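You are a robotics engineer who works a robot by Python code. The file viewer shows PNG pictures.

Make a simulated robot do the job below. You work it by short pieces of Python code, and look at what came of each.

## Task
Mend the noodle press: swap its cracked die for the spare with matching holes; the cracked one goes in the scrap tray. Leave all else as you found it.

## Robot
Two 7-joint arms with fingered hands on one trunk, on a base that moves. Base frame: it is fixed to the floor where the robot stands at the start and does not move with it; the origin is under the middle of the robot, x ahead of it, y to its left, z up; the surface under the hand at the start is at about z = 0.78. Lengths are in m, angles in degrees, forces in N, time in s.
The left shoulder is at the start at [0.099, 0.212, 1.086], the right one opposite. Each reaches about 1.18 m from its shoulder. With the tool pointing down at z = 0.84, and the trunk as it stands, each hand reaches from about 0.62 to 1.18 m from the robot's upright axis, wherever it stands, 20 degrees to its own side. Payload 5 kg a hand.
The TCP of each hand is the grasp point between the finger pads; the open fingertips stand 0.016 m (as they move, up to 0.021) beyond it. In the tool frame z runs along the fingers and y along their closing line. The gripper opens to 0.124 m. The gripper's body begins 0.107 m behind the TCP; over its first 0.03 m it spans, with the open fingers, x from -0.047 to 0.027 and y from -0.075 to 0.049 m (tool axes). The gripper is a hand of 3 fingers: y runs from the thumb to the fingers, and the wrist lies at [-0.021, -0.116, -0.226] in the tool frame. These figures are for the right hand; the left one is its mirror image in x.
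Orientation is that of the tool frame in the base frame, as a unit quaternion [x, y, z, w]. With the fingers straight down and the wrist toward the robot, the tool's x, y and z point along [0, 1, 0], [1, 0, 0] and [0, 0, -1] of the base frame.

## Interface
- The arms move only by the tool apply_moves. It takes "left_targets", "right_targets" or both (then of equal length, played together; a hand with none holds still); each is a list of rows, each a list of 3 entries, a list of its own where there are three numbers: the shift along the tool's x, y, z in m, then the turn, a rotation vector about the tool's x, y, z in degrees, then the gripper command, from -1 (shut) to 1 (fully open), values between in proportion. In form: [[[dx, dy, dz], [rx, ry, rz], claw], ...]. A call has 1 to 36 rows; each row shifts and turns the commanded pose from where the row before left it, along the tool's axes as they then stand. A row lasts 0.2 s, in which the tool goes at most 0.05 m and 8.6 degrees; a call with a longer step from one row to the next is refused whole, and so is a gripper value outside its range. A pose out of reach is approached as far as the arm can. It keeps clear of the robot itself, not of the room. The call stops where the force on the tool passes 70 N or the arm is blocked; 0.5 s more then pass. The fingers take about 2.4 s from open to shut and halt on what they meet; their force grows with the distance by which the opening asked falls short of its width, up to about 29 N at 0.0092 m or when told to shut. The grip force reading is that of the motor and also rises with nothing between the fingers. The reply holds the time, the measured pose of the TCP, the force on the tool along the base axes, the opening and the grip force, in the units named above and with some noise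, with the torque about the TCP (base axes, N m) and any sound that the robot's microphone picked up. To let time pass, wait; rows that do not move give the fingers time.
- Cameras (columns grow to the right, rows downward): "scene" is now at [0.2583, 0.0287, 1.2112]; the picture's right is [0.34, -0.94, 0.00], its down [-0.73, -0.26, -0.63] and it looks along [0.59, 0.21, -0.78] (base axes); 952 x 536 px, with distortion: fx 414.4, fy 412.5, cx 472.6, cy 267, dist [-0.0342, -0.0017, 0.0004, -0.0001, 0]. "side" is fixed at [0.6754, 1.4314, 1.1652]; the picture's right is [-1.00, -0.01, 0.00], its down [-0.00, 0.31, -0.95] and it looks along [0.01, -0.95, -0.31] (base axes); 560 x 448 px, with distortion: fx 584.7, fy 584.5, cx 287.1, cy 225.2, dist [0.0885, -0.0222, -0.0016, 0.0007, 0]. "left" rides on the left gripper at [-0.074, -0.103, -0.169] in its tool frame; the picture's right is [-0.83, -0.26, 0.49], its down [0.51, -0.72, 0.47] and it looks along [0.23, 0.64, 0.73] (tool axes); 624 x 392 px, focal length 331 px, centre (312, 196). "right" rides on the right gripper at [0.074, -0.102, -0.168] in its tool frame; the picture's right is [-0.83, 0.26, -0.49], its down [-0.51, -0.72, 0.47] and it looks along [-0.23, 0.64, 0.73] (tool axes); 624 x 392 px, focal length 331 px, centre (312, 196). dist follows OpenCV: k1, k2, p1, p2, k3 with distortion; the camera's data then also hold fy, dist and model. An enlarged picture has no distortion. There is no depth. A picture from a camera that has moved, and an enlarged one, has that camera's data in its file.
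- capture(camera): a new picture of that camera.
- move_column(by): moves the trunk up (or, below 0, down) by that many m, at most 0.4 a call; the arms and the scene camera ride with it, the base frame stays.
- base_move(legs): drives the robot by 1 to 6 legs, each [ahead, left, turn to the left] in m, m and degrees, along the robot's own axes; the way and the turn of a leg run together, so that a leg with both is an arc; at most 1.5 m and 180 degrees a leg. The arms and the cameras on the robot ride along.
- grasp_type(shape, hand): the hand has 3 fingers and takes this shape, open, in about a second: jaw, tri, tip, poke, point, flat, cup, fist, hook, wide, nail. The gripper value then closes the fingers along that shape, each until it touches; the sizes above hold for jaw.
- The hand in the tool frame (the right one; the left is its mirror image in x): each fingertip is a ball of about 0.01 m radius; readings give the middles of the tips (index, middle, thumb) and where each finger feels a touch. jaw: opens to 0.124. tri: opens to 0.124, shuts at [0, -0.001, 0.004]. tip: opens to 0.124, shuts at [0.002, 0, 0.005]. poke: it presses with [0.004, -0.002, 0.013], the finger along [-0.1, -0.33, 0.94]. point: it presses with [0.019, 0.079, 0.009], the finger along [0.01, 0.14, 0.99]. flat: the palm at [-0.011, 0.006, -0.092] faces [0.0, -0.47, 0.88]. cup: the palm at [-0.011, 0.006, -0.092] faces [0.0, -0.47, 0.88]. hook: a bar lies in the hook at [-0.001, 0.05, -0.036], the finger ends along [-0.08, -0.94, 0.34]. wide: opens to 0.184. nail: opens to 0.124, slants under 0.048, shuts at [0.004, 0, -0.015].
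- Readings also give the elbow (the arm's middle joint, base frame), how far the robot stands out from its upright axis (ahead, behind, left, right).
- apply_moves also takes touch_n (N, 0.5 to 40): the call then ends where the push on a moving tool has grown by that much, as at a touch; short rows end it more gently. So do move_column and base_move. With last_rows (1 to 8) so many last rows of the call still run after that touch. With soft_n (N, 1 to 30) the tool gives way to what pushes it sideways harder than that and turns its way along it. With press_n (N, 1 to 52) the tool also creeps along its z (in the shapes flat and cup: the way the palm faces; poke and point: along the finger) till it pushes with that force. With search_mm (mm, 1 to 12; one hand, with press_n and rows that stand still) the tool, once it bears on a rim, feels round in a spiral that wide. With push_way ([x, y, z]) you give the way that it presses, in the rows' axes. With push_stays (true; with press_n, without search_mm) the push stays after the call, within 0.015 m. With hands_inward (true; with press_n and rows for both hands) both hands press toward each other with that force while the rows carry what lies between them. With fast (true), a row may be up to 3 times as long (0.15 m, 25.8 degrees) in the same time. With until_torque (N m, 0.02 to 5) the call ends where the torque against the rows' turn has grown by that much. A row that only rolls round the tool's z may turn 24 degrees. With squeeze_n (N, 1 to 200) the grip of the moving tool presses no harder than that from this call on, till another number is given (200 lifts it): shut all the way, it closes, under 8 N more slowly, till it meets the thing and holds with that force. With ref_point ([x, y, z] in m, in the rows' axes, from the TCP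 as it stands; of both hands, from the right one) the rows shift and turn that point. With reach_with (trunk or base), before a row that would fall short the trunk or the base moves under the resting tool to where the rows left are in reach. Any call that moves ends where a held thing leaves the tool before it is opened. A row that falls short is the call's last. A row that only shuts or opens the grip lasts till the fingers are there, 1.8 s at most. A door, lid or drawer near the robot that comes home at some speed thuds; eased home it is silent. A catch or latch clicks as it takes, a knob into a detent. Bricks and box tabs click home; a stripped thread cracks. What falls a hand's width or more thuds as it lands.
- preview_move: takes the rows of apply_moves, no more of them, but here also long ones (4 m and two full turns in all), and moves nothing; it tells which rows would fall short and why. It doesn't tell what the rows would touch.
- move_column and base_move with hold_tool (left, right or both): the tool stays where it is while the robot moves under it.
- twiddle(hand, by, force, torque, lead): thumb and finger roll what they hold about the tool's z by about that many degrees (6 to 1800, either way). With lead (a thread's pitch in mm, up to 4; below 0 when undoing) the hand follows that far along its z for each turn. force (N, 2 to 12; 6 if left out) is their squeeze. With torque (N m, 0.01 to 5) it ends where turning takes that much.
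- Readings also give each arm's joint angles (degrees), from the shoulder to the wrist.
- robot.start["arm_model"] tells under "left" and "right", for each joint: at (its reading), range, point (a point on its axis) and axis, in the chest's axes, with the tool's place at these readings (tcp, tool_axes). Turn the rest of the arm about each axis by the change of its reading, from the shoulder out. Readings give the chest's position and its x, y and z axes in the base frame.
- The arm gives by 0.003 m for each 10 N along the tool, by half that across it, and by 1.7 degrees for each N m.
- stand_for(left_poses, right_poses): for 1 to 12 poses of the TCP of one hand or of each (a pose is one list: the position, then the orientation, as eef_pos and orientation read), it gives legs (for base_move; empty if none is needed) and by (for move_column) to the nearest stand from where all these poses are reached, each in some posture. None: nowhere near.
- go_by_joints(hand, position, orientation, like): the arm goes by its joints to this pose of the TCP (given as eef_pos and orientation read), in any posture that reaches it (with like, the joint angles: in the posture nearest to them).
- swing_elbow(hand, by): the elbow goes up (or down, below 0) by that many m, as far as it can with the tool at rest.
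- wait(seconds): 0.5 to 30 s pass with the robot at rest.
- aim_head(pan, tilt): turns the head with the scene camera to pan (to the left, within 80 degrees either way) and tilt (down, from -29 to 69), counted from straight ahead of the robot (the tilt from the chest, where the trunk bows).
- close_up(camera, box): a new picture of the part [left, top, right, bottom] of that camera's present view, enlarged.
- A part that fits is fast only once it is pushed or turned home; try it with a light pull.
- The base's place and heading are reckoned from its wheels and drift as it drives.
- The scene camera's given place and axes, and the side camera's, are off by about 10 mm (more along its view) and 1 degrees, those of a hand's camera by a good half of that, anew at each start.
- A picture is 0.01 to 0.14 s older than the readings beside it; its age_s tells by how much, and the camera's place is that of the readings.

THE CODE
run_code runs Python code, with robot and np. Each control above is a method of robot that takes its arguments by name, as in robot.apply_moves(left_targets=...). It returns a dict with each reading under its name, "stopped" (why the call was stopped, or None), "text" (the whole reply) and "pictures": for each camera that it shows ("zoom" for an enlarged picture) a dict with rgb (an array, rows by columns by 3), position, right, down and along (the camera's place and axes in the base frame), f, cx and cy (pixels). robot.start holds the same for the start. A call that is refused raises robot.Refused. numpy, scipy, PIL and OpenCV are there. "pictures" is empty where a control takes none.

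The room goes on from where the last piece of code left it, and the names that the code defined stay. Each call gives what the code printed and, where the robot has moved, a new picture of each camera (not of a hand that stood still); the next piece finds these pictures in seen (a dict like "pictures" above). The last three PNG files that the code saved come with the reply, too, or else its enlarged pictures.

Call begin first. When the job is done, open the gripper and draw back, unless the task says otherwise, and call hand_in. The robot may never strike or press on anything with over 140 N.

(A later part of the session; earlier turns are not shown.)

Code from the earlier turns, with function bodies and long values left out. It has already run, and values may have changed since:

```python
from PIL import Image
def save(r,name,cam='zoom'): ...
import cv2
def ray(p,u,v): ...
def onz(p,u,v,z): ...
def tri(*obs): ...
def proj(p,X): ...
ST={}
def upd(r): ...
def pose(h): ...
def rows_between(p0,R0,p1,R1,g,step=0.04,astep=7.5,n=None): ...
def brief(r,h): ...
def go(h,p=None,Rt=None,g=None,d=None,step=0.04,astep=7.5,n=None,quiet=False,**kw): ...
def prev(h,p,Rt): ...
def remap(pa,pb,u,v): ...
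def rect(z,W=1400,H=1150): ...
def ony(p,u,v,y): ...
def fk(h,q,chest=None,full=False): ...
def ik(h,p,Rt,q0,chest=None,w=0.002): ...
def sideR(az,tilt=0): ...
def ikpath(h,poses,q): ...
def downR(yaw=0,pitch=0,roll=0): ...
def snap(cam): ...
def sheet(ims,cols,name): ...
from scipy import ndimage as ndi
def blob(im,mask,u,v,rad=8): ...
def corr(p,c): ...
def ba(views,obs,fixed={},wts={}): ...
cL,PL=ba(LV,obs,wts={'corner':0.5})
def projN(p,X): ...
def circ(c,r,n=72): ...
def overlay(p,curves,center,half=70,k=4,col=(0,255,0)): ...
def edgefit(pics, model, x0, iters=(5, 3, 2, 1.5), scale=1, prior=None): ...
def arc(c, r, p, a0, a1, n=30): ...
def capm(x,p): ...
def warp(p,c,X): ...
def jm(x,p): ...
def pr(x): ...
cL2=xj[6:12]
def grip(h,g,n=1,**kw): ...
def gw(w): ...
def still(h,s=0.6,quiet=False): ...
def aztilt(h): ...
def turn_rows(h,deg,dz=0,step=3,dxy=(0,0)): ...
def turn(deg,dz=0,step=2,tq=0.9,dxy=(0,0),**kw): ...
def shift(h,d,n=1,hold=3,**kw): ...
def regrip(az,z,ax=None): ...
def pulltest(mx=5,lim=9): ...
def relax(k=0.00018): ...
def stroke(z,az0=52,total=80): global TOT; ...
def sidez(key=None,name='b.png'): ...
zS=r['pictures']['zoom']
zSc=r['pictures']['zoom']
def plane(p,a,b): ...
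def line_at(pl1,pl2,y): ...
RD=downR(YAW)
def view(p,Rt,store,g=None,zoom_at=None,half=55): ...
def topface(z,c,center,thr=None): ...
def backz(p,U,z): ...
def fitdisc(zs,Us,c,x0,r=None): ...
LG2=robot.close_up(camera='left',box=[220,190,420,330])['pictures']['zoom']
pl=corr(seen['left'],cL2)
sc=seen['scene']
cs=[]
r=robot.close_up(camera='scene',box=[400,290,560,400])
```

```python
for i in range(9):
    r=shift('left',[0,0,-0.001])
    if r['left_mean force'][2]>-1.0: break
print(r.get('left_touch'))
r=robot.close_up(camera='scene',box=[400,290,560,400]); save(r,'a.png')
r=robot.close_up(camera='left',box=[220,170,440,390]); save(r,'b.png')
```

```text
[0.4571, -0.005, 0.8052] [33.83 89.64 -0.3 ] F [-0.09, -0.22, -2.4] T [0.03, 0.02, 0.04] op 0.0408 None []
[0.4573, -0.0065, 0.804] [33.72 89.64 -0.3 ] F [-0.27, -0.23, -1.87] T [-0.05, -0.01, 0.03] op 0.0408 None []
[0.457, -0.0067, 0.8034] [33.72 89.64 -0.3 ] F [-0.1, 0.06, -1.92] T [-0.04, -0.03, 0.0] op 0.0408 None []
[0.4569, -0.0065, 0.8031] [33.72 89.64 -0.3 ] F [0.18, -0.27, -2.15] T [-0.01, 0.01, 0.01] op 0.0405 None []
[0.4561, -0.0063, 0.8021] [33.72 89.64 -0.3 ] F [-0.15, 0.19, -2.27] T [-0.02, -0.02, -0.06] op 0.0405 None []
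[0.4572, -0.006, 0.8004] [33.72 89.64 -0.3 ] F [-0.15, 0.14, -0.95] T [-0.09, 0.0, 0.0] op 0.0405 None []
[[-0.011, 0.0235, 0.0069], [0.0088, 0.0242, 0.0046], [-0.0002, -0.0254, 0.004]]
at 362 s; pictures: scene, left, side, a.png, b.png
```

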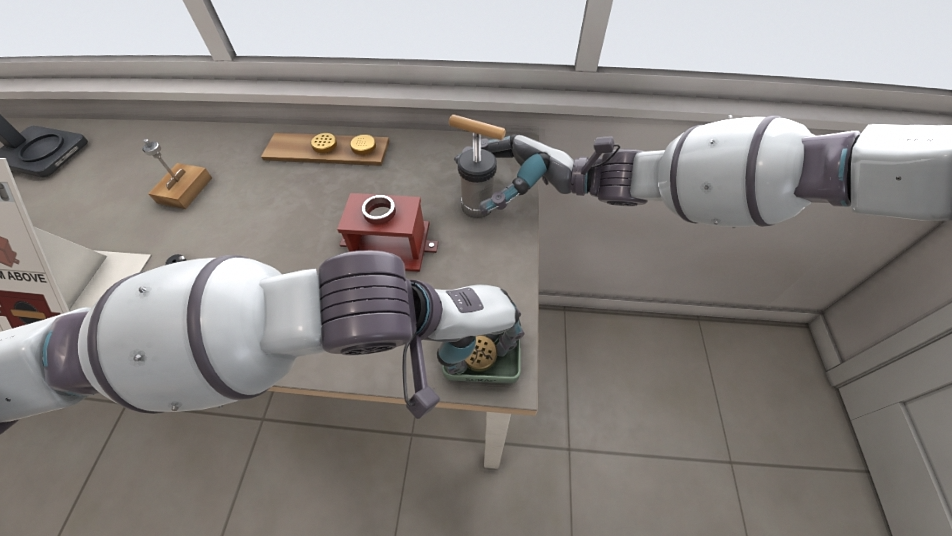

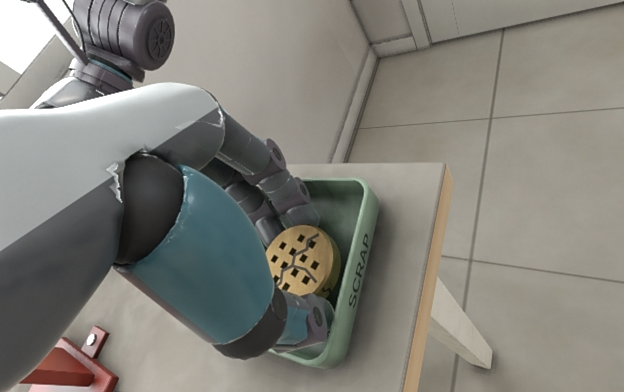

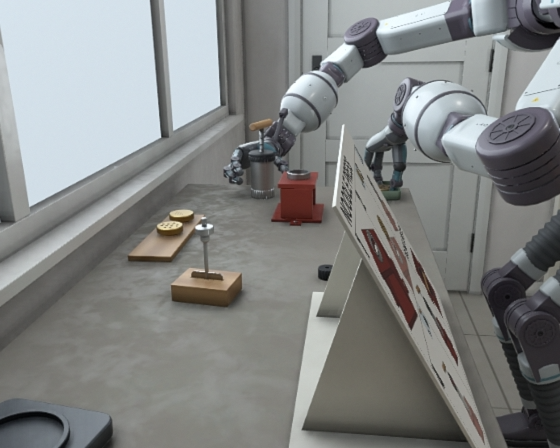

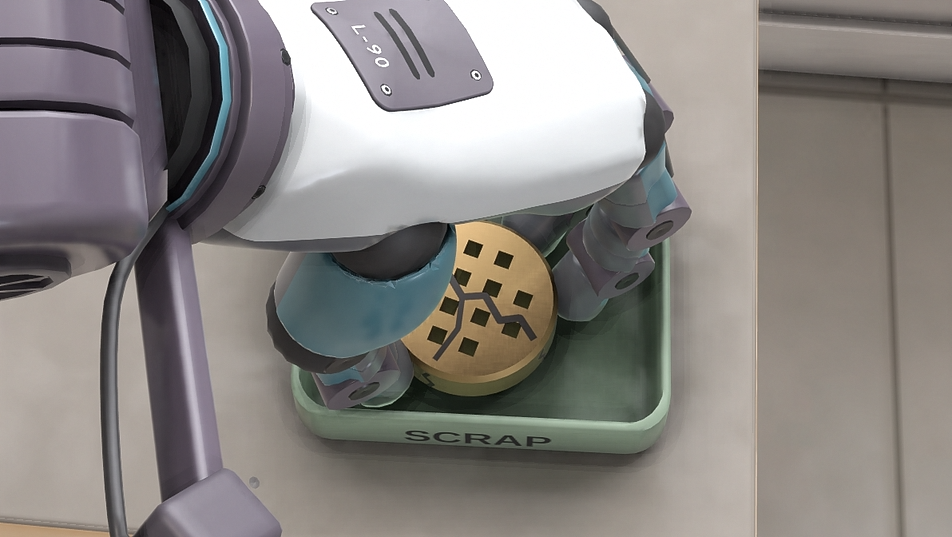

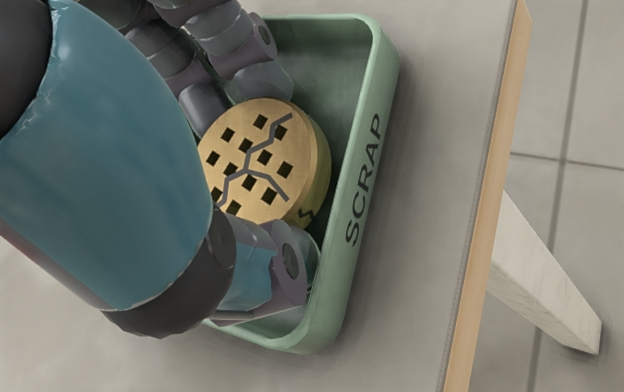

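```python
shift('left',[0,0,0.001])
r=grip('left',gw(0.051),4); print(r['left_opening'],r['left_gripper_force'],r.get('left_touch'),r['left_mean force'],[l for l in r['text'].split('\n') if 'ound' in l])
r=shift('left',[0,0,0.012],n=6); print(r.get('left_touch'))
r=shift('left',[0,0,0.03],n=6)
r=go('left',[0.50,0.05,0.95],downR(-50),step=0.025)
r=robot.close_up(camera='scene',box=[400,290,560,400]); save(r,'a.png')
```

```text
[0.4573, -0.0059, 0.8008] [33.72 89.53 -0.41] F [-0.4, 0.13, -2.47] T [0.03, 0.0, 0.02] op 0.0405 None []
0.0514 0.0 [None, [0.0204, 0.0579, -0.0041], [-0.0083, -0.0481, -0.0039]] [-0.24, 0.2, -0.06] []
[0.4585, -0.0059, 0.812] [33.83 89.68 -0.15] F [0.06, -0.11, -0.1] T [0.0, 0.0, 0.04] op 0.0521 None []
None
[0.4578, -0.0058, 0.8435] [33.83 89.68 -0.15] F [-0.36, 0.07, -0.06] T [-0.02, 0.01, 0.01] op 0.0521 None []
t 370.8 stop None left [0.5002, 0.0502, 0.951] [0.94, 0.341, -0.004, 0.001] F [-0.4, 0.3, 0.3] T [-0.05, 0.03, 0.03] op 0.0521 gf 0.0 elb [0.3465, 0.5736, 1.0732] j [85.4, 52.9, -63.6, 140.9, 58.3, -72.3, 32.5]
at 371 s; pictures: scene, left, side, a.png
```

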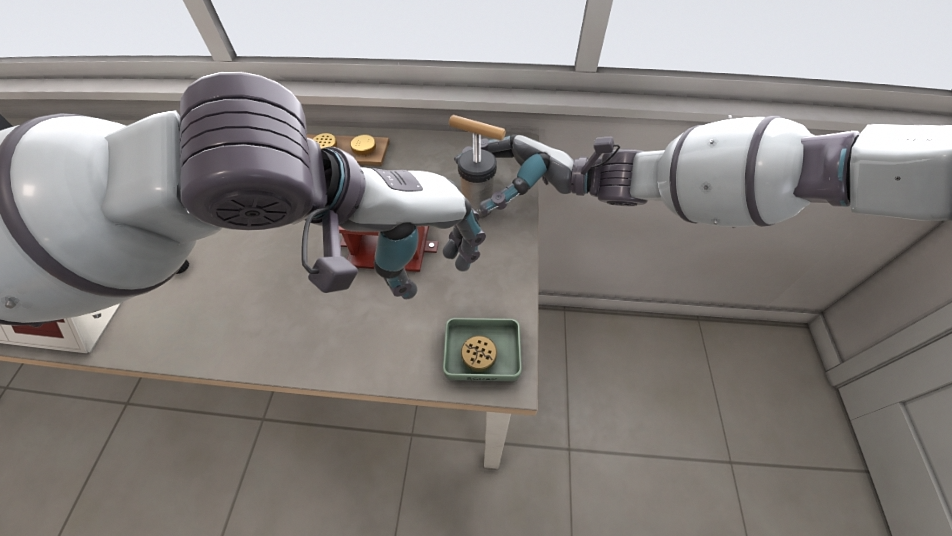

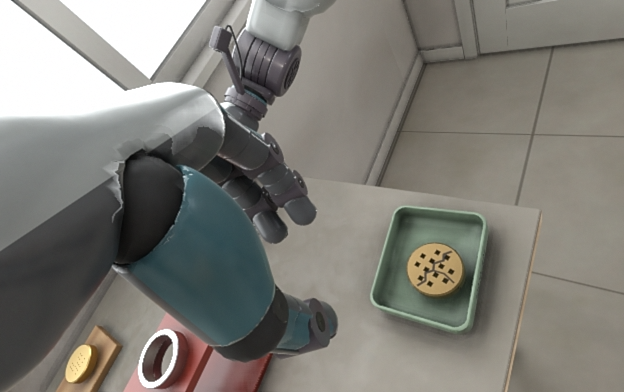

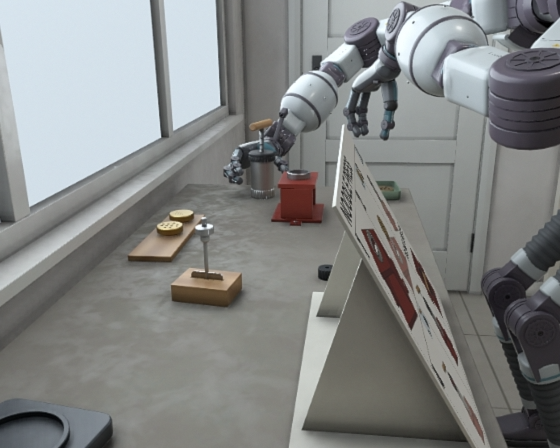

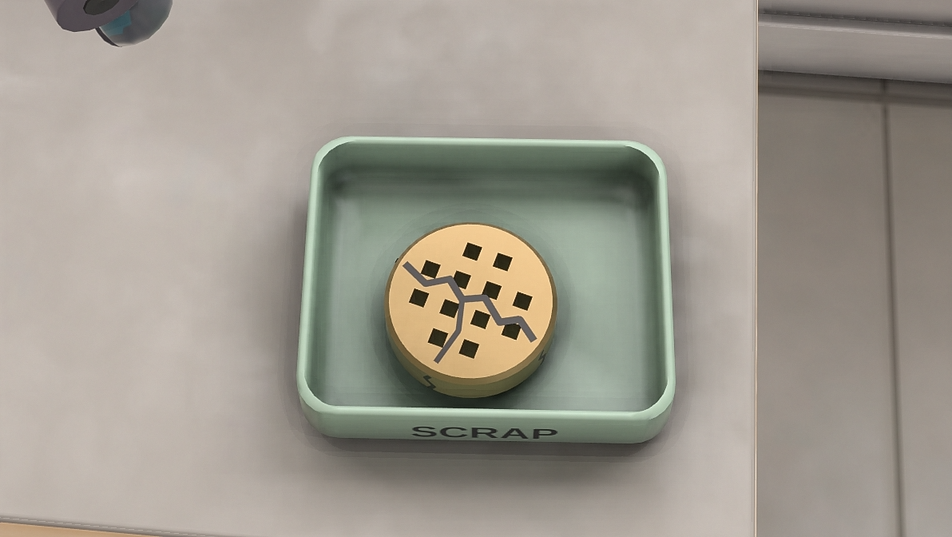

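```python
upd(robot.aim_head(pan=18,tilt=42))
NV=[];SV=[]
view([0.671,0.153,0.96],RD,NV,g=gw(0.072),zoom_at=[0.671,0.152,0.876])
SP=np.array([0.928,0.320,0.807])
view([0.80,0.28,0.99],downR(-15),SV,zoom_at=SP,half=45)
view([0.85,0.31,0.93],downR(-15),SV,zoom_at=SP,half=45)
sheet([cv2.resize(v['zoom']['rgb'],(624,392)) for v in NV+SV]+[SV[0]['pic']['rgb']],2,'a.png')
```

```text
t 373.9 stop None left [0.6693, 0.152, 0.9592] [0.907, 0.422, -0.002, 0.0] F [-0.1, -0.3, -0.3] T [0.01, 0.04, -0.03] op 0.0717 gf 0.0 elb [0.3403, 0.5896, 1.099] j [88.3, 56.2, -59.5, 119.8, 66.9, -66.9, 19.0]
t 376.3 stop None left [0.8016, 0.2807, 0.9925] [0.794, 0.608, 0.002, 0.001] F [0.8, -0.6, 0.0] T [-0.01, 0.01, 0.0] op 0.0718 gf 0.1 elb [0.3498, 0.5879, 1.1195] j [92.8, 55.9, -57.8, 102.7, 61.8, -70.0, 27.5]
t 378.0 stop None left [0.8488, 0.3113, 0.9288] [0.792, 0.611, -0.002, -0.002] F [0.0, 0.2, 0.2] T [0.01, 0.02, 0.01] op 0.0718 gf 0.0 elb [0.3586, 0.5709, 1.0981] j [89.9, 52.7, -58.4, 92.2, 61.3, -64.1, 20.8]
at 379 s; pictures: scene, left, side, a.png
```

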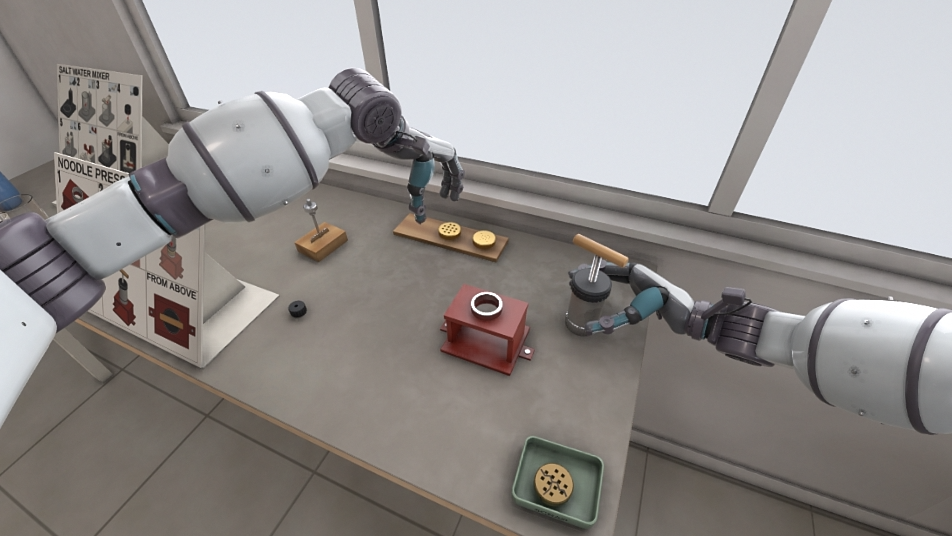

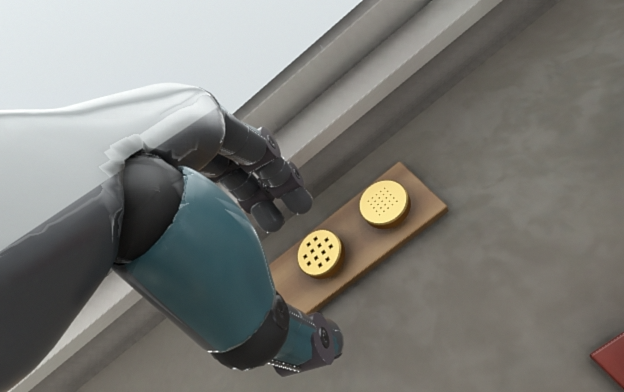

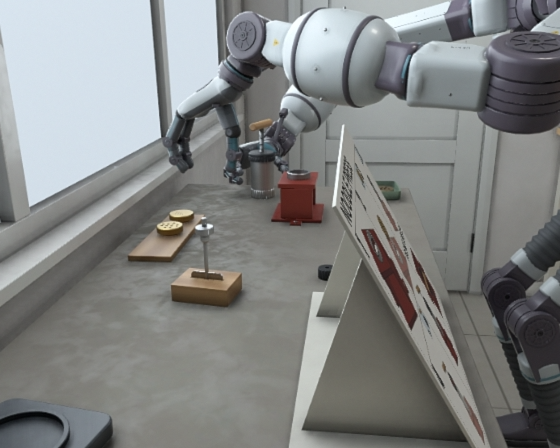

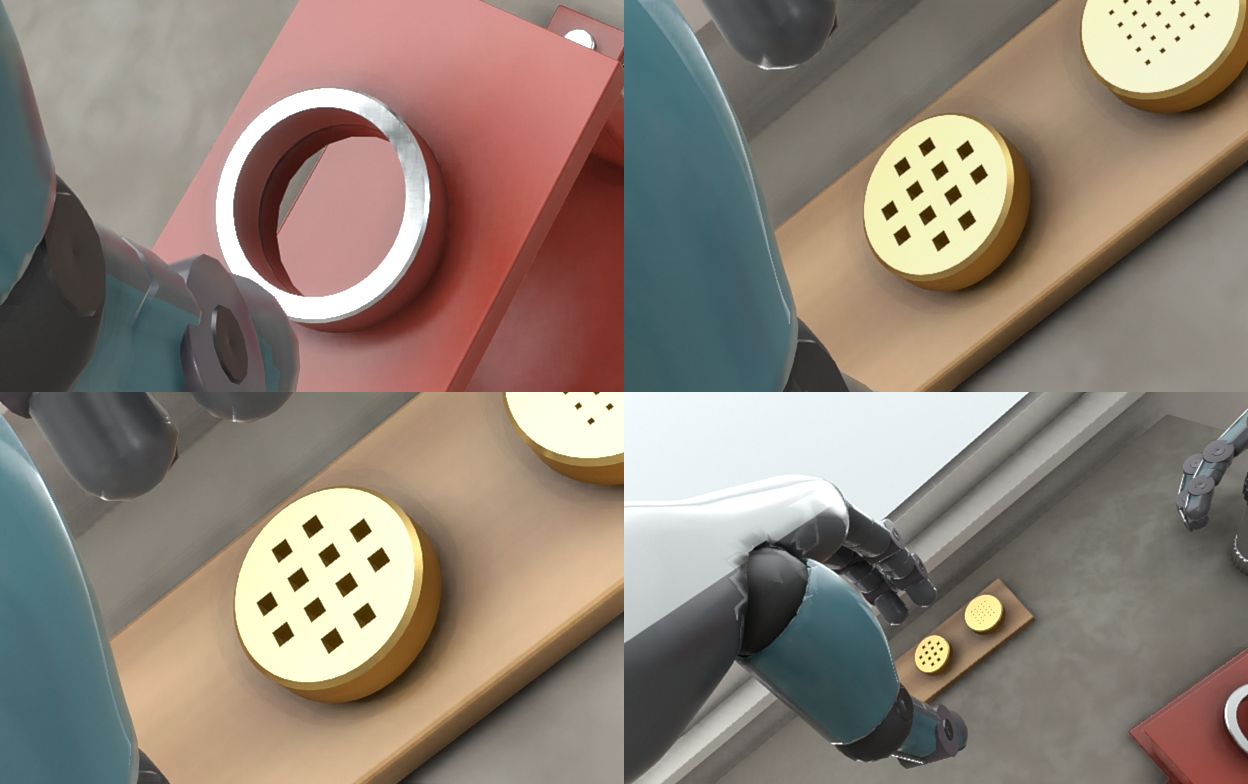

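```python
pl=corr(SV[1]['pic'],cL2)
for nm,a,b in (('e1',(478,0),(296,153)),('e2',(502,0),(300,168))):
    print(nm,[line_at(plane(zS,(0,378),(478,33)),plane(pl,a,b),y) for y in (0.25,0.4)],[line_at(plane(zS,(0,408),(478,41)),plane(pl,a,b),y) for y in (0.25,0.4)])
def topface2(z,c,center):
    im=z['rgb'].astype(float); u,v=projN(corr(z,c),[center])[0]
    m=(im[...,1]>235)&(im[...,2]>150); m=ndi.binary_opening(m,iterations=2)
    b=blob(im,m,u,v,rad=25); cs,_=cv2.findContours(b[2].astype(np.uint8),cv2.RETR_EXTERNAL,cv2.CHAIN_APPROX_NONE)
    return max(cs,key=len)[:,0].astype(float)
zs=[v['zoom'] for v in SV]; Us=[topface2(z,cL2,SP) for z in zs]
for c,rr in ((cL,0.0241),(cL2,0.0244)):
    print(fitdisc(zs,Us,c,np.r_[SP,0.024]))
    for z,U in zip(zs,Us): print('   ',fitdisc([z],[U],c,SP,r=rr))
for yaw in (-15,-30,-40):
    q=ikpath('left',[([0.928,0.32,0.90],downR(yaw)),([0.928,0.32,0.805],downR(yaw))],np.array(ST['left_joint angles']))
r=robot.close_up(camera='left',box=[280,0,560,176]); save(r,'a.png')
```

```text
e1 [array([1.123 , 0.25  , 0.7609]), array([1.1166, 0.4   , 0.7767])] [array([1.3987, 0.25  , 0.5301]), array([1.384 , 0.4   , 0.5528])]
e2 [array([0.9805, 0.25  , 0.8614]), array([0.9811, 0.4   , 0.8723])] [array([1.0881, 0.25  , 0.7634]), array([1.0862, 0.4   , 0.7764])]
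(array([0.9069, 0.3108, 0.8399, 0.0215]), np.float64(0.0002441489228664877))
    (array([0.9319, 0.3189, 0.8058]), np.float64(7.663162939420057e-05))
    (array([0.9285, 0.3167, 0.8084]), np.float64(7.28718834799389e-05))
(array([0.8937, 0.3075, 0.8566, 0.0206]), np.float64(0.0002394818710799336))
    (array([0.9319, 0.321 , 0.8044]), np.float64(8.585312330325681e-05))
    (array([0.9279, 0.3177, 0.807 ]), np.float64(6.972947094254466e-05))
[ 93.  45. -61.  76.  64. -59.  12.] 0.0 0.0 elb [0.41 0.53 1.09] wr [0.82 0.37 1.13]
[ 85.  42. -57.  71.  59. -54.   9.] 0.0 0.0 elb [0.4  0.51 1.04] wr [0.82 0.37 1.03]
[ 93.  44. -58.  70.  75. -60. -11.] 0.0 0.0 elb [0.41 0.52 1.09] wr [0.84 0.4  1.13]
[ 85.  40. -53.  66.  71. -55. -15.] 0.0 0.0 elb [0.41 0.5  1.04] wr [0.84 0.4  1.03]
[ 93.  42. -56.  66.  82. -63. -26.] 0.0 0.0 elb [0.42 0.51 1.09] wr [0.85 0.41 1.13]
[ 85.  38. -51.  61.  78. -59. -31.] 0.0 0.0 elb [0.42 0.49 1.04] wr [0.85 0.41 1.03]
at 379 s; pictures: a.png
```

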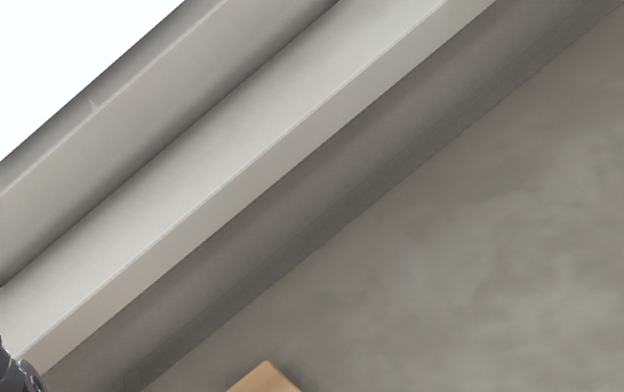

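```python
view([0.88,0.32,1.08],downR(-30),SV,zoom_at=SP,half=35)
r=robot.close_up(camera='left',box=[280,0,560,176]); save(r,'a.png'); zH=r['pictures']['zoom']
```

```text
t 380.4 stop None left [0.8789, 0.3195, 1.0805] [0.865, 0.501, -0.001, -0.001] F [-0.3, -0.9, 0.2] T [-0.05, 0.03, -0.01] op 0.0718 gf 0.0 elb [0.4058, 0.5543, 1.1578] j [102.7, 48.9, -55.4, 81.6, 77.6, -73.9, -2.8]
at 381 s; pictures: scene, left, side, a.png
```

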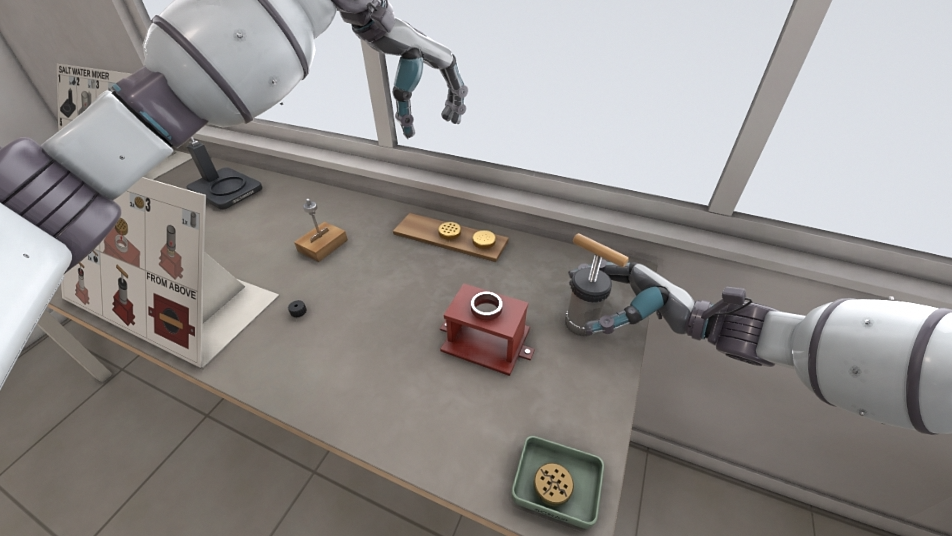

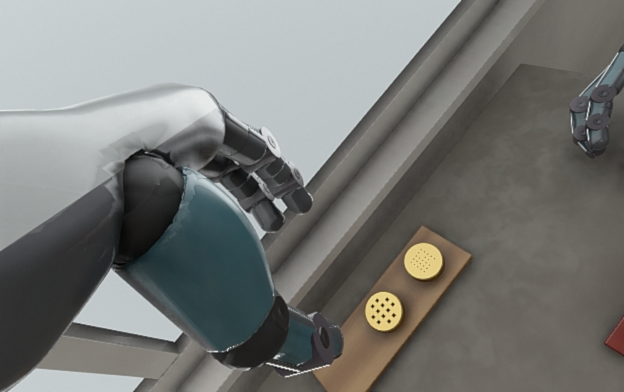

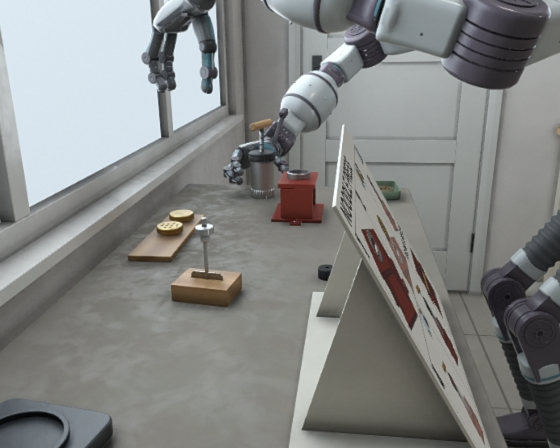

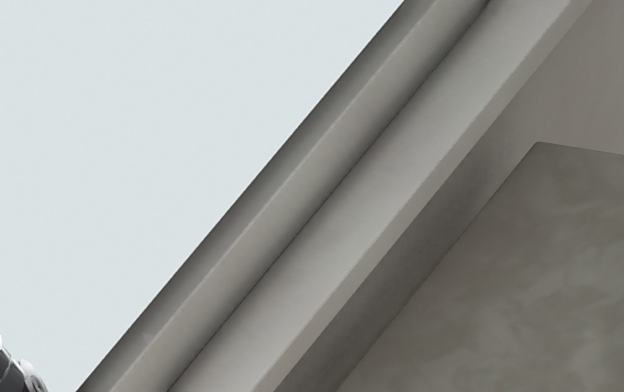

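```python
pH=corr(zH,cL2)
for y in (0.2,0.35):
    print(line_at(plane(pH,(572,0),(255,391)),plane(zS,(0,378),(478,33)),y),line_at(plane(pH,(572,0),(255,391)),plane(zSc,(0,148),(952,340)),y),line_at(plane(pH,(572,0),(255,391)),plane(pl,(478,0),(296,153)),y))
zs=[v['zoom'] for v in SV]; Us=[topface2(z,cL2,SP) for z in zs]
for c,rr in ((cL,0.0241),(cL2,0.0244)):
    print(fitdisc(zs,Us,c,np.r_[SP,0.024]))
    for z,U in zip(zs,Us): print('   ',fitdisc([z],[U],c,SP,r=rr))
```

```text
[1.031  0.2    0.8221] [0.9982 0.2    0.8699] [1.011  0.2    0.8512]
[1.0393 0.35   0.8275] [1.0108 0.35   0.8691] [1.0225 0.35   0.852 ]
(array([0.9319, 0.3172, 0.8041, 0.0245]), np.float64(0.00033288068689573194))
    (array([0.9319, 0.3189, 0.8058]), np.float64(7.663162939420057e-05))
    (array([0.9285, 0.3167, 0.8084]), np.float64(7.28718834799389e-05))
    (array([0.9294, 0.3168, 0.8108]), np.float64(5.3914561794387444e-05))
(array([0.9329, 0.3191, 0.8   , 0.0249]), np.float64(0.00014752791316717875))
    (array([0.9319, 0.321 , 0.8044]), np.float64(8.585312330325681e-05))
    (array([0.9279, 0.3177, 0.807 ]), np.float64(6.972947094254466e-05))
    (array([0.93  , 0.3188, 0.8073]), np.float64(5.592848133934014e-05))
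at 381 s; pictures: none, as the robot has not moved
```

```python
SP=np.array([0.930,0.318,0.806])
go('left',[0.91,0.318,0.97],RD,step=0.03)
r=upd(robot.swing_elbow(hand='left',by=-0.08)); brief(r,'left')
view([0.928,0.318,0.89],RD,SV,zoom_at=SP,half=50)
z=SV[-1]['zoom']; save({'pictures':{'zoom':z}},'a.png')
for c,rr in ((cL,0.0241),(cL2,0.0244)): print(fitdisc([z],[topface2(z,cL2,SP)],c,SP,r=rr))
```

```text
t 382.8 stop None left [0.9119, 0.3197, 0.9694] [0.908, 0.419, -0.001, 0.001] F [0.0, -0.2, -0.7] T [-0.01, 0.0, -0.03] op 0.0718 gf 0.0 elb [0.419, 0.5265, 1.1125] j [96.2, 44.4, -55.3, 71.3, 82.2, -67.7, -21.7]
t 384.3 stop None left [0.9116, 0.3192, 0.9681] [0.907, 0.42, -0.002, 0.001] F [-0.2, -0.4, -0.1] T [-0.01, -0.01, 0.01] op 0.0718 gf 0.1 elb [0.4276, 0.4642, 1.0303] j [84.4, 34.2, -27.3, 71.3, 63.7, -81.8, -26.2]
t 386.0 stop None left [0.9301, 0.3174, 0.8911] [0.906, 0.423, 0.002, 0.0] F [0.0, 0.2, -0.2] T [0.02, -0.01, 0.02] op 0.0718 gf 0.1 elb [0.425, 0.4503, 1.0038] j [81.4, 31.9, -27.9, 66.1, 62.0, -75.6, -30.4]
(array([0.9302, 0.3151, 0.8081]), np.float64(5.0984189822741305e-05))
(array([0.929 , 0.3157, 0.8065]), np.float64(5.008455410635687e-05))
at 387 s; pictures: scene, left, side, a.png
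```

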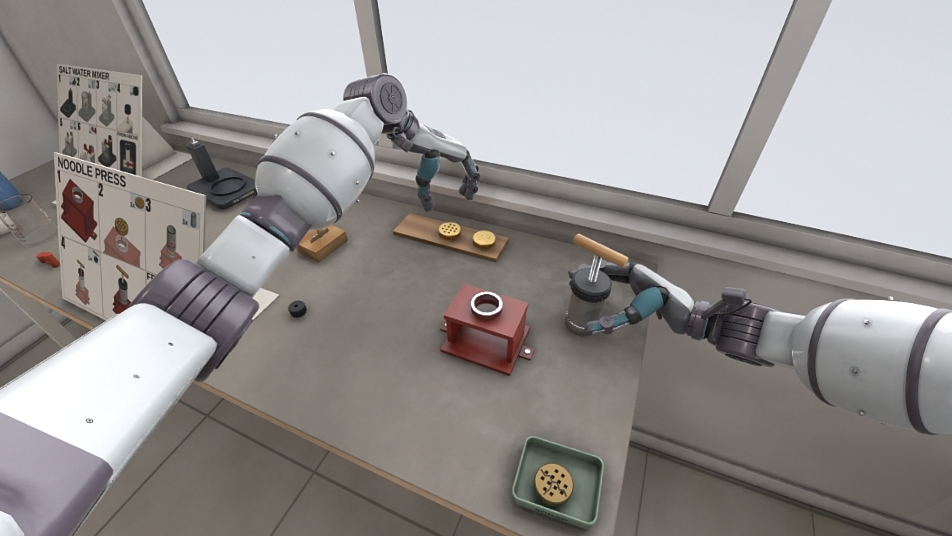

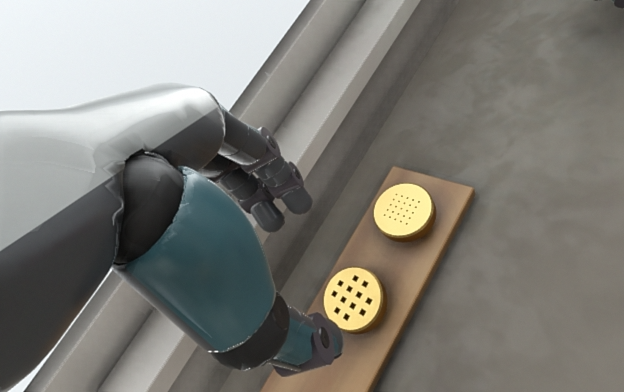

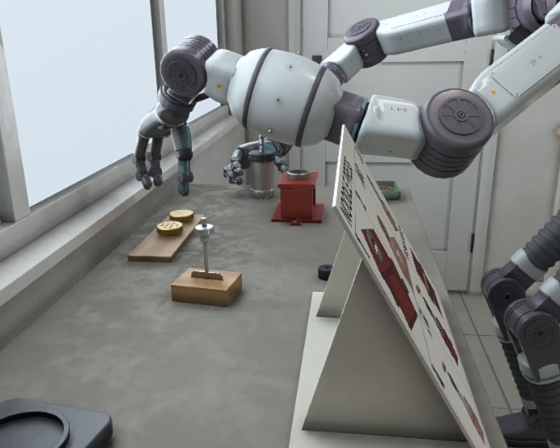

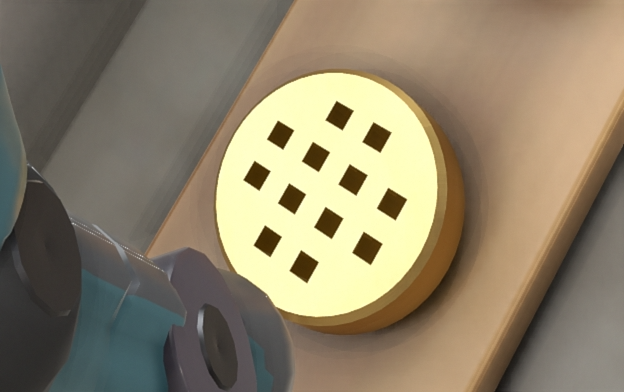

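```python
r=go('left',[0.930,0.3168,0.83],RD,g=gw(0.068),step=0.01,touch_n=5); still('left')
z=robot.close_up(camera='left',box=[220,190,420,330])['pictures']['zoom']; Image.fromarray(z['rgb']).save('c.png')
if not r['stopped']:
    r=go('left',[0.930,0.3168,0.8075],RD,step=0.003,touch_n=4); still('left')
r=robot.close_up(camera='left',box=[220,190,420,330]); save(r,'a.png')
r=robot.close_up(camera='side',box=[120,180,220,260]); save(r,'b.png')
```

```text
t 389.4 stop None left [0.9284, 0.3161, 0.8316] [0.906, 0.423, 0.002, 0.0] F [-0.8, 0.1, 0.5] T [-0.02, -0.01, -0.03] op 0.0677 gf 0.0 elb [0.4152, 0.4389, 0.9856] j [78.1, 30.8, -27.9, 63.6, 61.5, -71.3, -33.2]
  still [0.9283, 0.316, 0.8317] az/tilt [50.05 89.77  0.1 ] meanF [0.22, -0.18, 0.03] T [-0.04, 0.03, -0.04] op 0.0677 gf 0.0
t 392.1 stop None left [0.9292, 0.3168, 0.8079] [0.906, 0.423, -0.003, 0.0] F [0.5, 0.2, 1.4] T [-0.03, -0.03, -0.02] op 0.0671 gf 0.1 elb [0.4177, 0.4374, 0.9791] j [77.6, 29.9, -28.0, 61.2, 61.6, -69.9, -34.9]
  still [0.9281, 0.316, 0.8071] az/tilt [50.05 89.84  0.06] meanF [0.17, -0.14, 1.5] T [-0.01, -0.1, 0.05] op 0.0676 gf 0.0
at 393 s; pictures: scene, left, side, c.png, a.png, b.png
```

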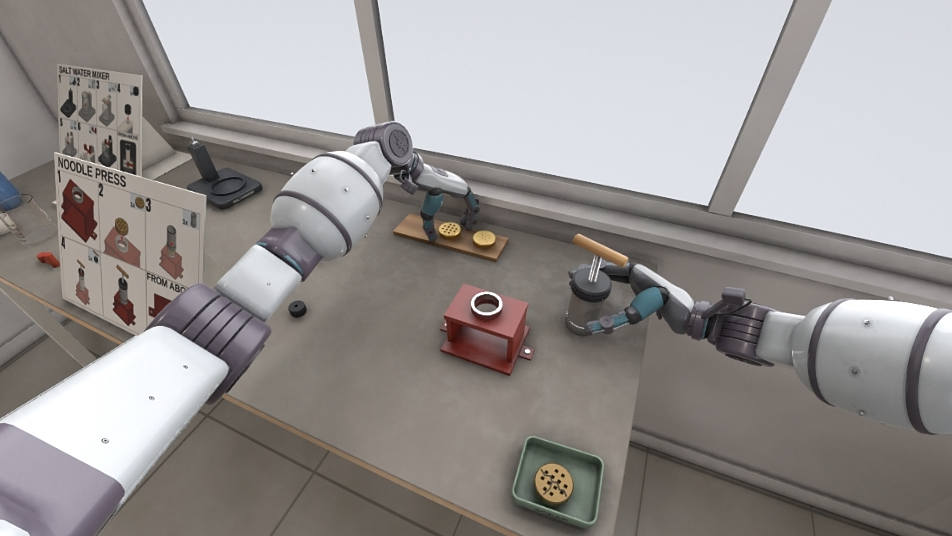

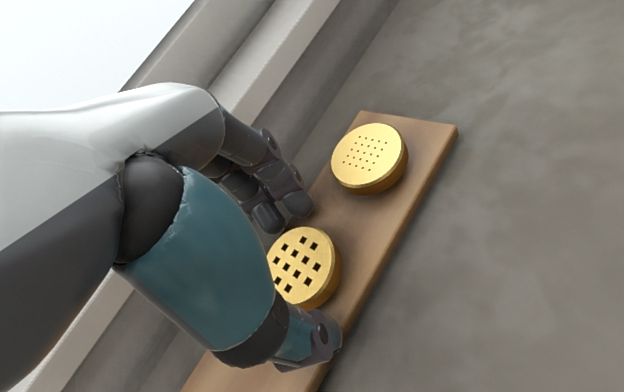

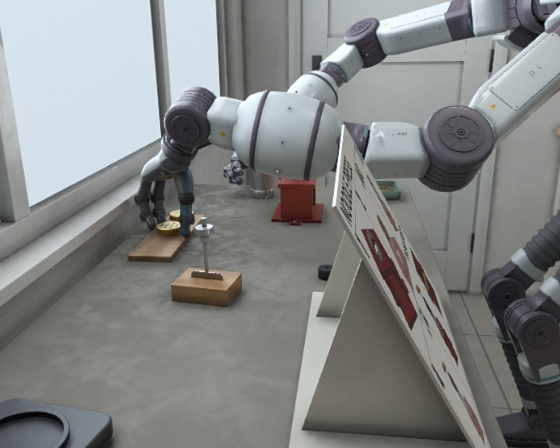

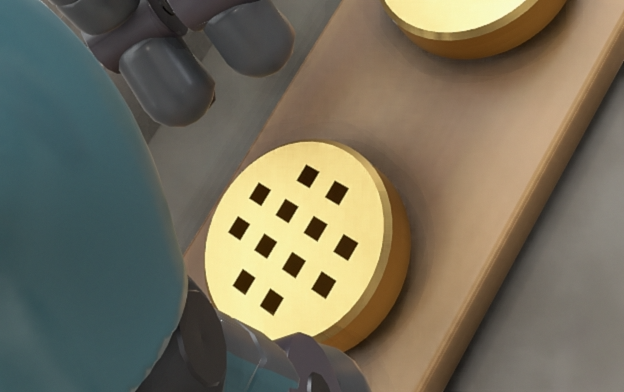

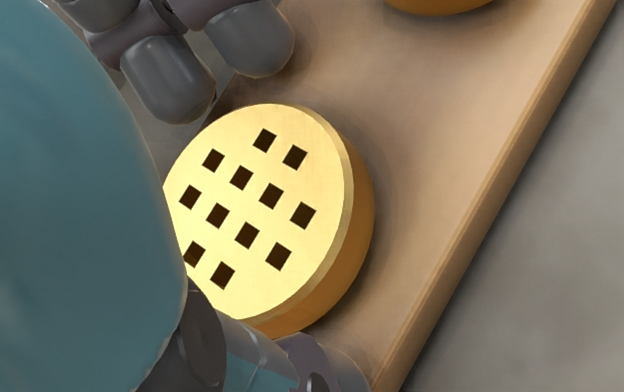

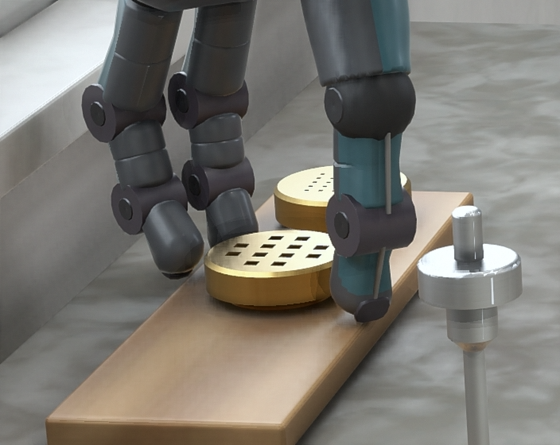

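```python
shift('left',[0.0006,0,0.0008])
grip('left',-1,1,squeeze_n=5); r=grip('left',-1,4); print(r['left_eef_pos'],r['left_opening'],r['left_gripper_force'],r.get('left_touch'),r['left_fingertips'],r['left_mean force'])
r=grip('left',-1,4,squeeze_n=12); print(r['left_eef_pos'],r['left_opening'],r['left_gripper_force'],r.get('left_touch'),r['left_fingertips'],r['left_mean force'])
r=shift('left',[0,0,0.006],n=3); r=shift('left',[0,0,0.015],n=4); print(r.get('left_touch'))
r=robot.close_up(camera='left',box=[220,190,420,330]); LG3=r['pictures']['zoom']
sheet([LG2['rgb'],LG3['rgb']],2,'a.png')
r=robot.close_up(camera='side',box=[120,170,220,250]); save(r,'b.png')
```

```text
[0.9304, 0.3173, 0.8078] [50.05 89.66 -0.15] F [-1.13, -0.18, 2.27] T [-0.06, -0.08, -0.04] op 0.0674 None []
[0.93, 0.3177, 0.8077] 0.0439 5.0 [[-0.0103, 0.0235, 0.005], [0.0121, 0.0248, 0.0082], [-0.0021, -0.031, 0.0088]] [[-0.0119, 0.0302, 0.0051], [0.0131, 0.0314, 0.0053], [0.0002, -0.0356, 0.0044]] [0.06, 0.12, 3.23]
[0.93, 0.3177, 0.8076] 0.0433 11.5 [[-0.011, 0.0251, 0.0066], [0.0104, 0.0237, 0.0049], [-0.0013, -0.0277, 0.0056]] [[-0.0119, 0.0302, 0.0051], [0.0118, 0.0311, 0.0044], [-0.0007, -0.0341, 0.0029]] [-0.63, 0.48, 2.6]
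[0.9303, 0.3167, 0.8121] [50.16 89.66 -0.15] F [-0.1, -0.03, -1.93] T [0.01, 0.04, 0.0] op 0.0433 None []
[0.9296, 0.317, 0.8274] [50.16 89.66 -0.15] F [-0.12, 0.11, -2.12] T [-0.01, -0.01, -0.01] op 0.0433 None []
[[-0.0108, 0.0232, 0.0045], [0.01, 0.0235, 0.0048], [0.0002, -0.0261, 0.0037]]
at 400 s; pictures: scene, left, side, a.png, b.png
```

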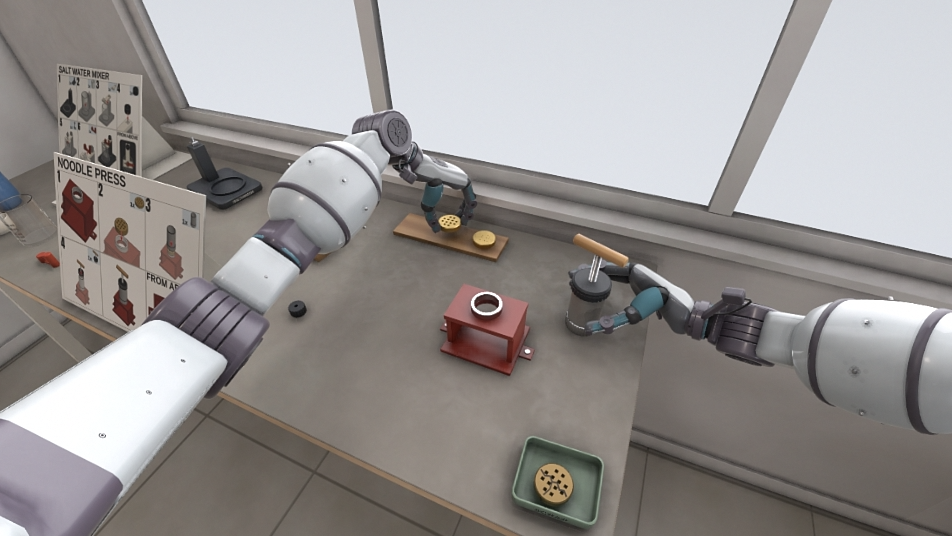

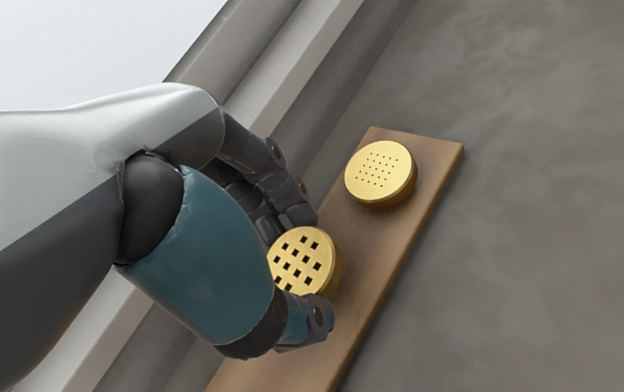

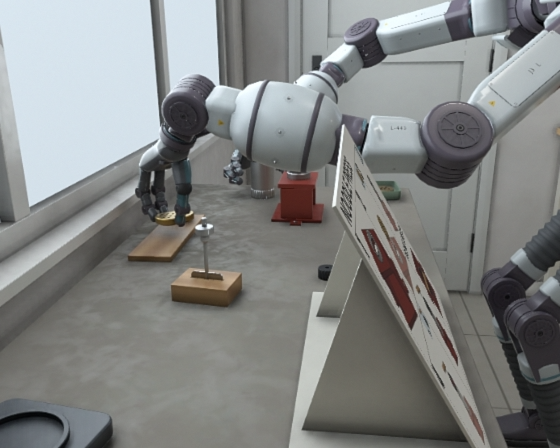

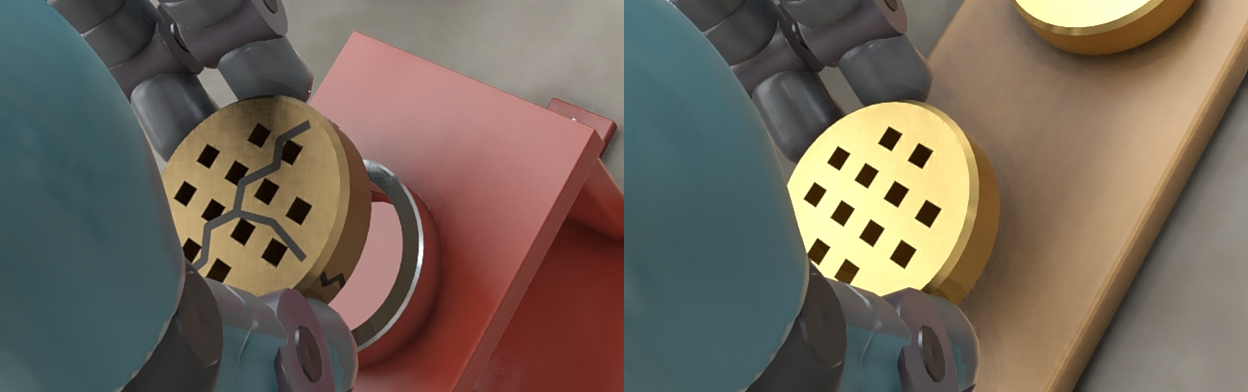

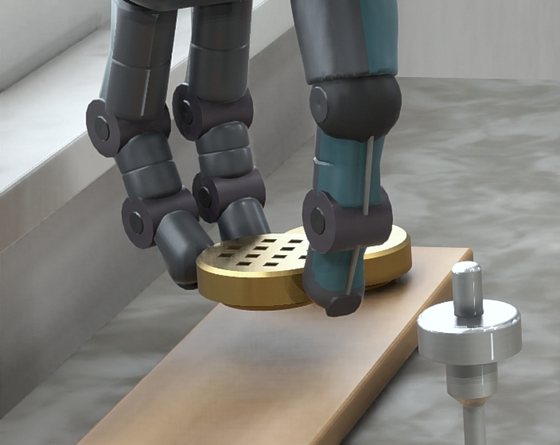

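```python
r=go('left',[0.925,0.317,0.93],RD,step=0.02)
r=go('left',[0.72,0.19,0.95],RD,step=0.025)
r=go('left',[0.671,0.1528,0.93],RD,step=0.015)
r=go('left',[0.671,0.1528,0.8975],RD,step=0.006); still('left')
def three():
    a=robot.close_up(camera='side',box=[270,145,330,193])['pictures']['zoom']
    b=robot.close_up(camera='right',box=[90,260,215,360])['pictures']['zoom']
    c=robot.close_up(camera='scene',box=[430,255,545,335])['pictures']['zoom']
    for n,z in zip('abc',(a,b,c)): Image.fromarray(z['rgb']).save(n+'.png')
    return a,b,c
Z3=three()
```

```text
t 401.2 stop None left [0.925, 0.3186, 0.9309] [0.908, 0.418, -0.002, 0.0] F [-0.2, -0.2, -1.6] T [-0.03, 0.0, 0.0] op 0.0424 gf 12.2 elb [0.4308, 0.4541, 1.0206] j [83.3, 32.2, -26.9, 67.4, 62.2, -79.4, -29.3]
t 403.6 stop None left [0.7202, 0.1869, 0.948] [0.905, 0.425, 0.004, 0.0] F [-1.0, -0.1, -1.6] T [0.02, -0.02, 0.02] op 0.0419 gf 11.3 elb [0.3344, 0.5026, 0.9524] j [66.0, 39.4, -25.9, 111.9, 57.5, -85.4, 0.7]
t 404.9 stop None left [0.6705, 0.1541, 0.9307] [0.905, 0.425, -0.001, 0.001] F [0.7, -0.3, -2.4] T [0.01, -0.04, -0.02] op 0.0419 gf 12.3 elb [0.3137, 0.5006, 0.9318] j [62.0, 39.3, -27.1, 119.3, 54.6, -86.0, 6.3]
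t 406.5 stop None left [0.6726, 0.1497, 0.898] [0.907, 0.421, -0.002, 0.0] F [1.0, -0.6, -2.2] T [-0.03, 0.0, 0.01] op 0.041 gf 11.3 elb [0.302, 0.5001, 0.9203] j [59.6, 39.2, -28.0, 118.0, 53.1, -83.0, 4.6]
  still [0.6726, 0.1498, 0.8983] az/tilt [49.8  89.77 -0.1 ] meanF [0.11, -0.09, -2.22] T [-0.01, -0.01, -0.04] op 0.041 gf 12.1
at 407 s; pictures: scene, left, side, a.png, b.png, c.png
```

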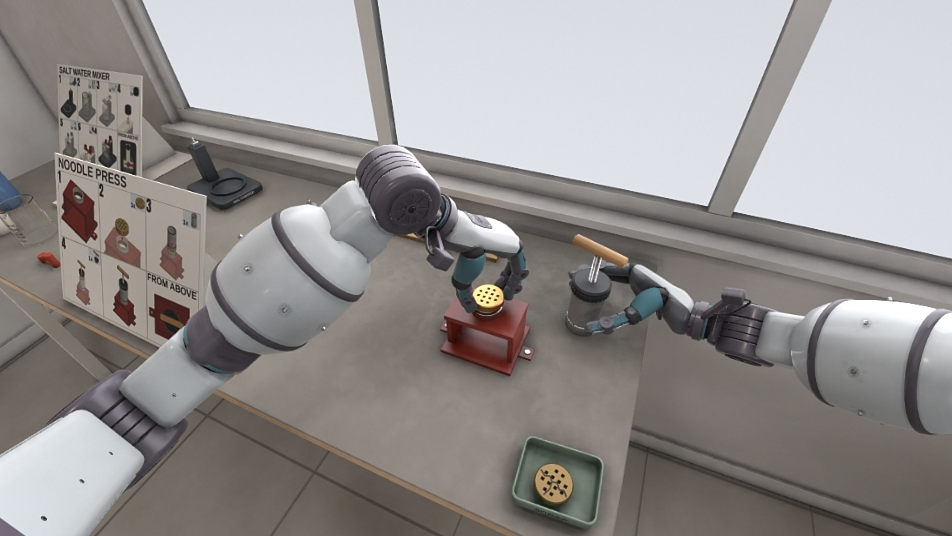

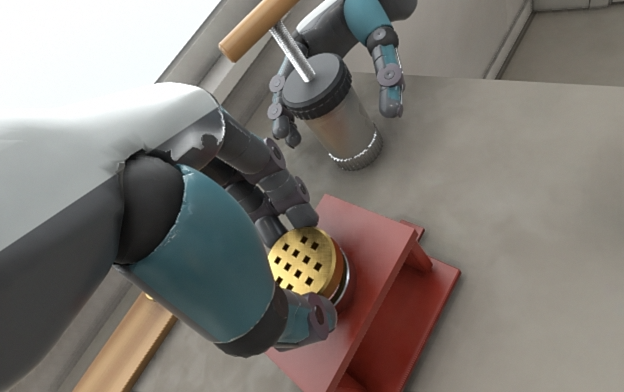

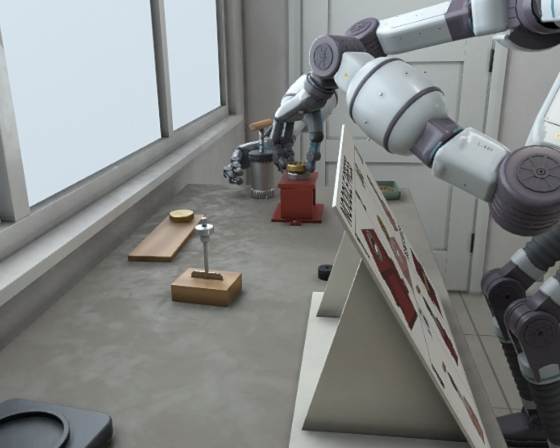

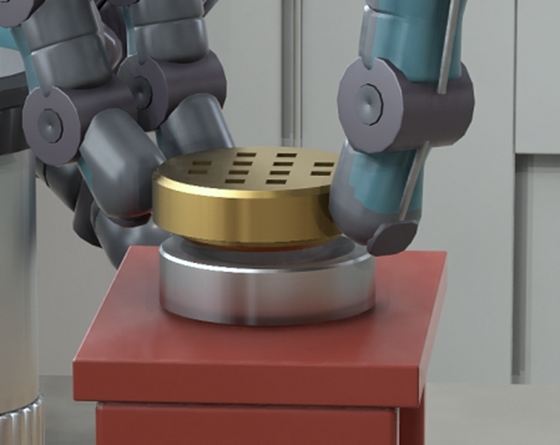

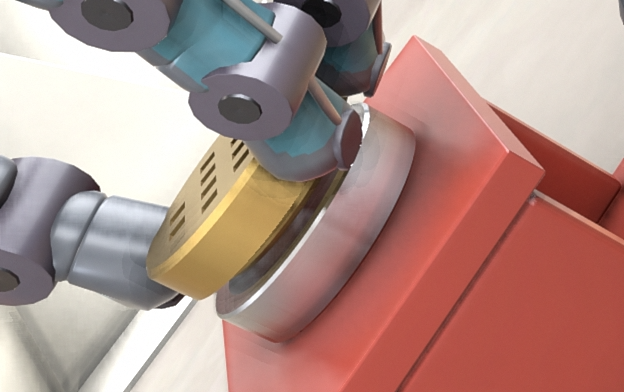

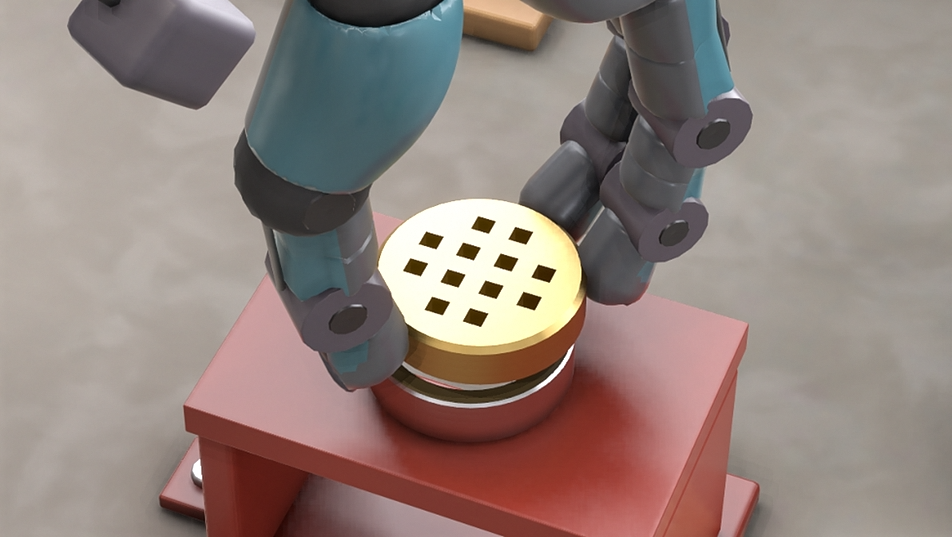

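```python
r=shift('left',[-0.0014,0.002,-0.002],n=2); still('left')
Z3=three()
```

```text
[0.67, 0.1538, 0.8952] [49.8  89.77 -0.1 ] F [0.07, 0.38, -1.63] T [-0.04, -0.01, 0.02] op 0.0407 None []
  still [0.67, 0.1537, 0.8952] az/tilt [49.8  89.77 -0.1 ] meanF [0.39, 0.05, -2.14] T [-0.03, 0.03, -0.01] op 0.0407 gf 11.8
at 409 s; pictures: scene, side, a.png, b.png, c.png
```

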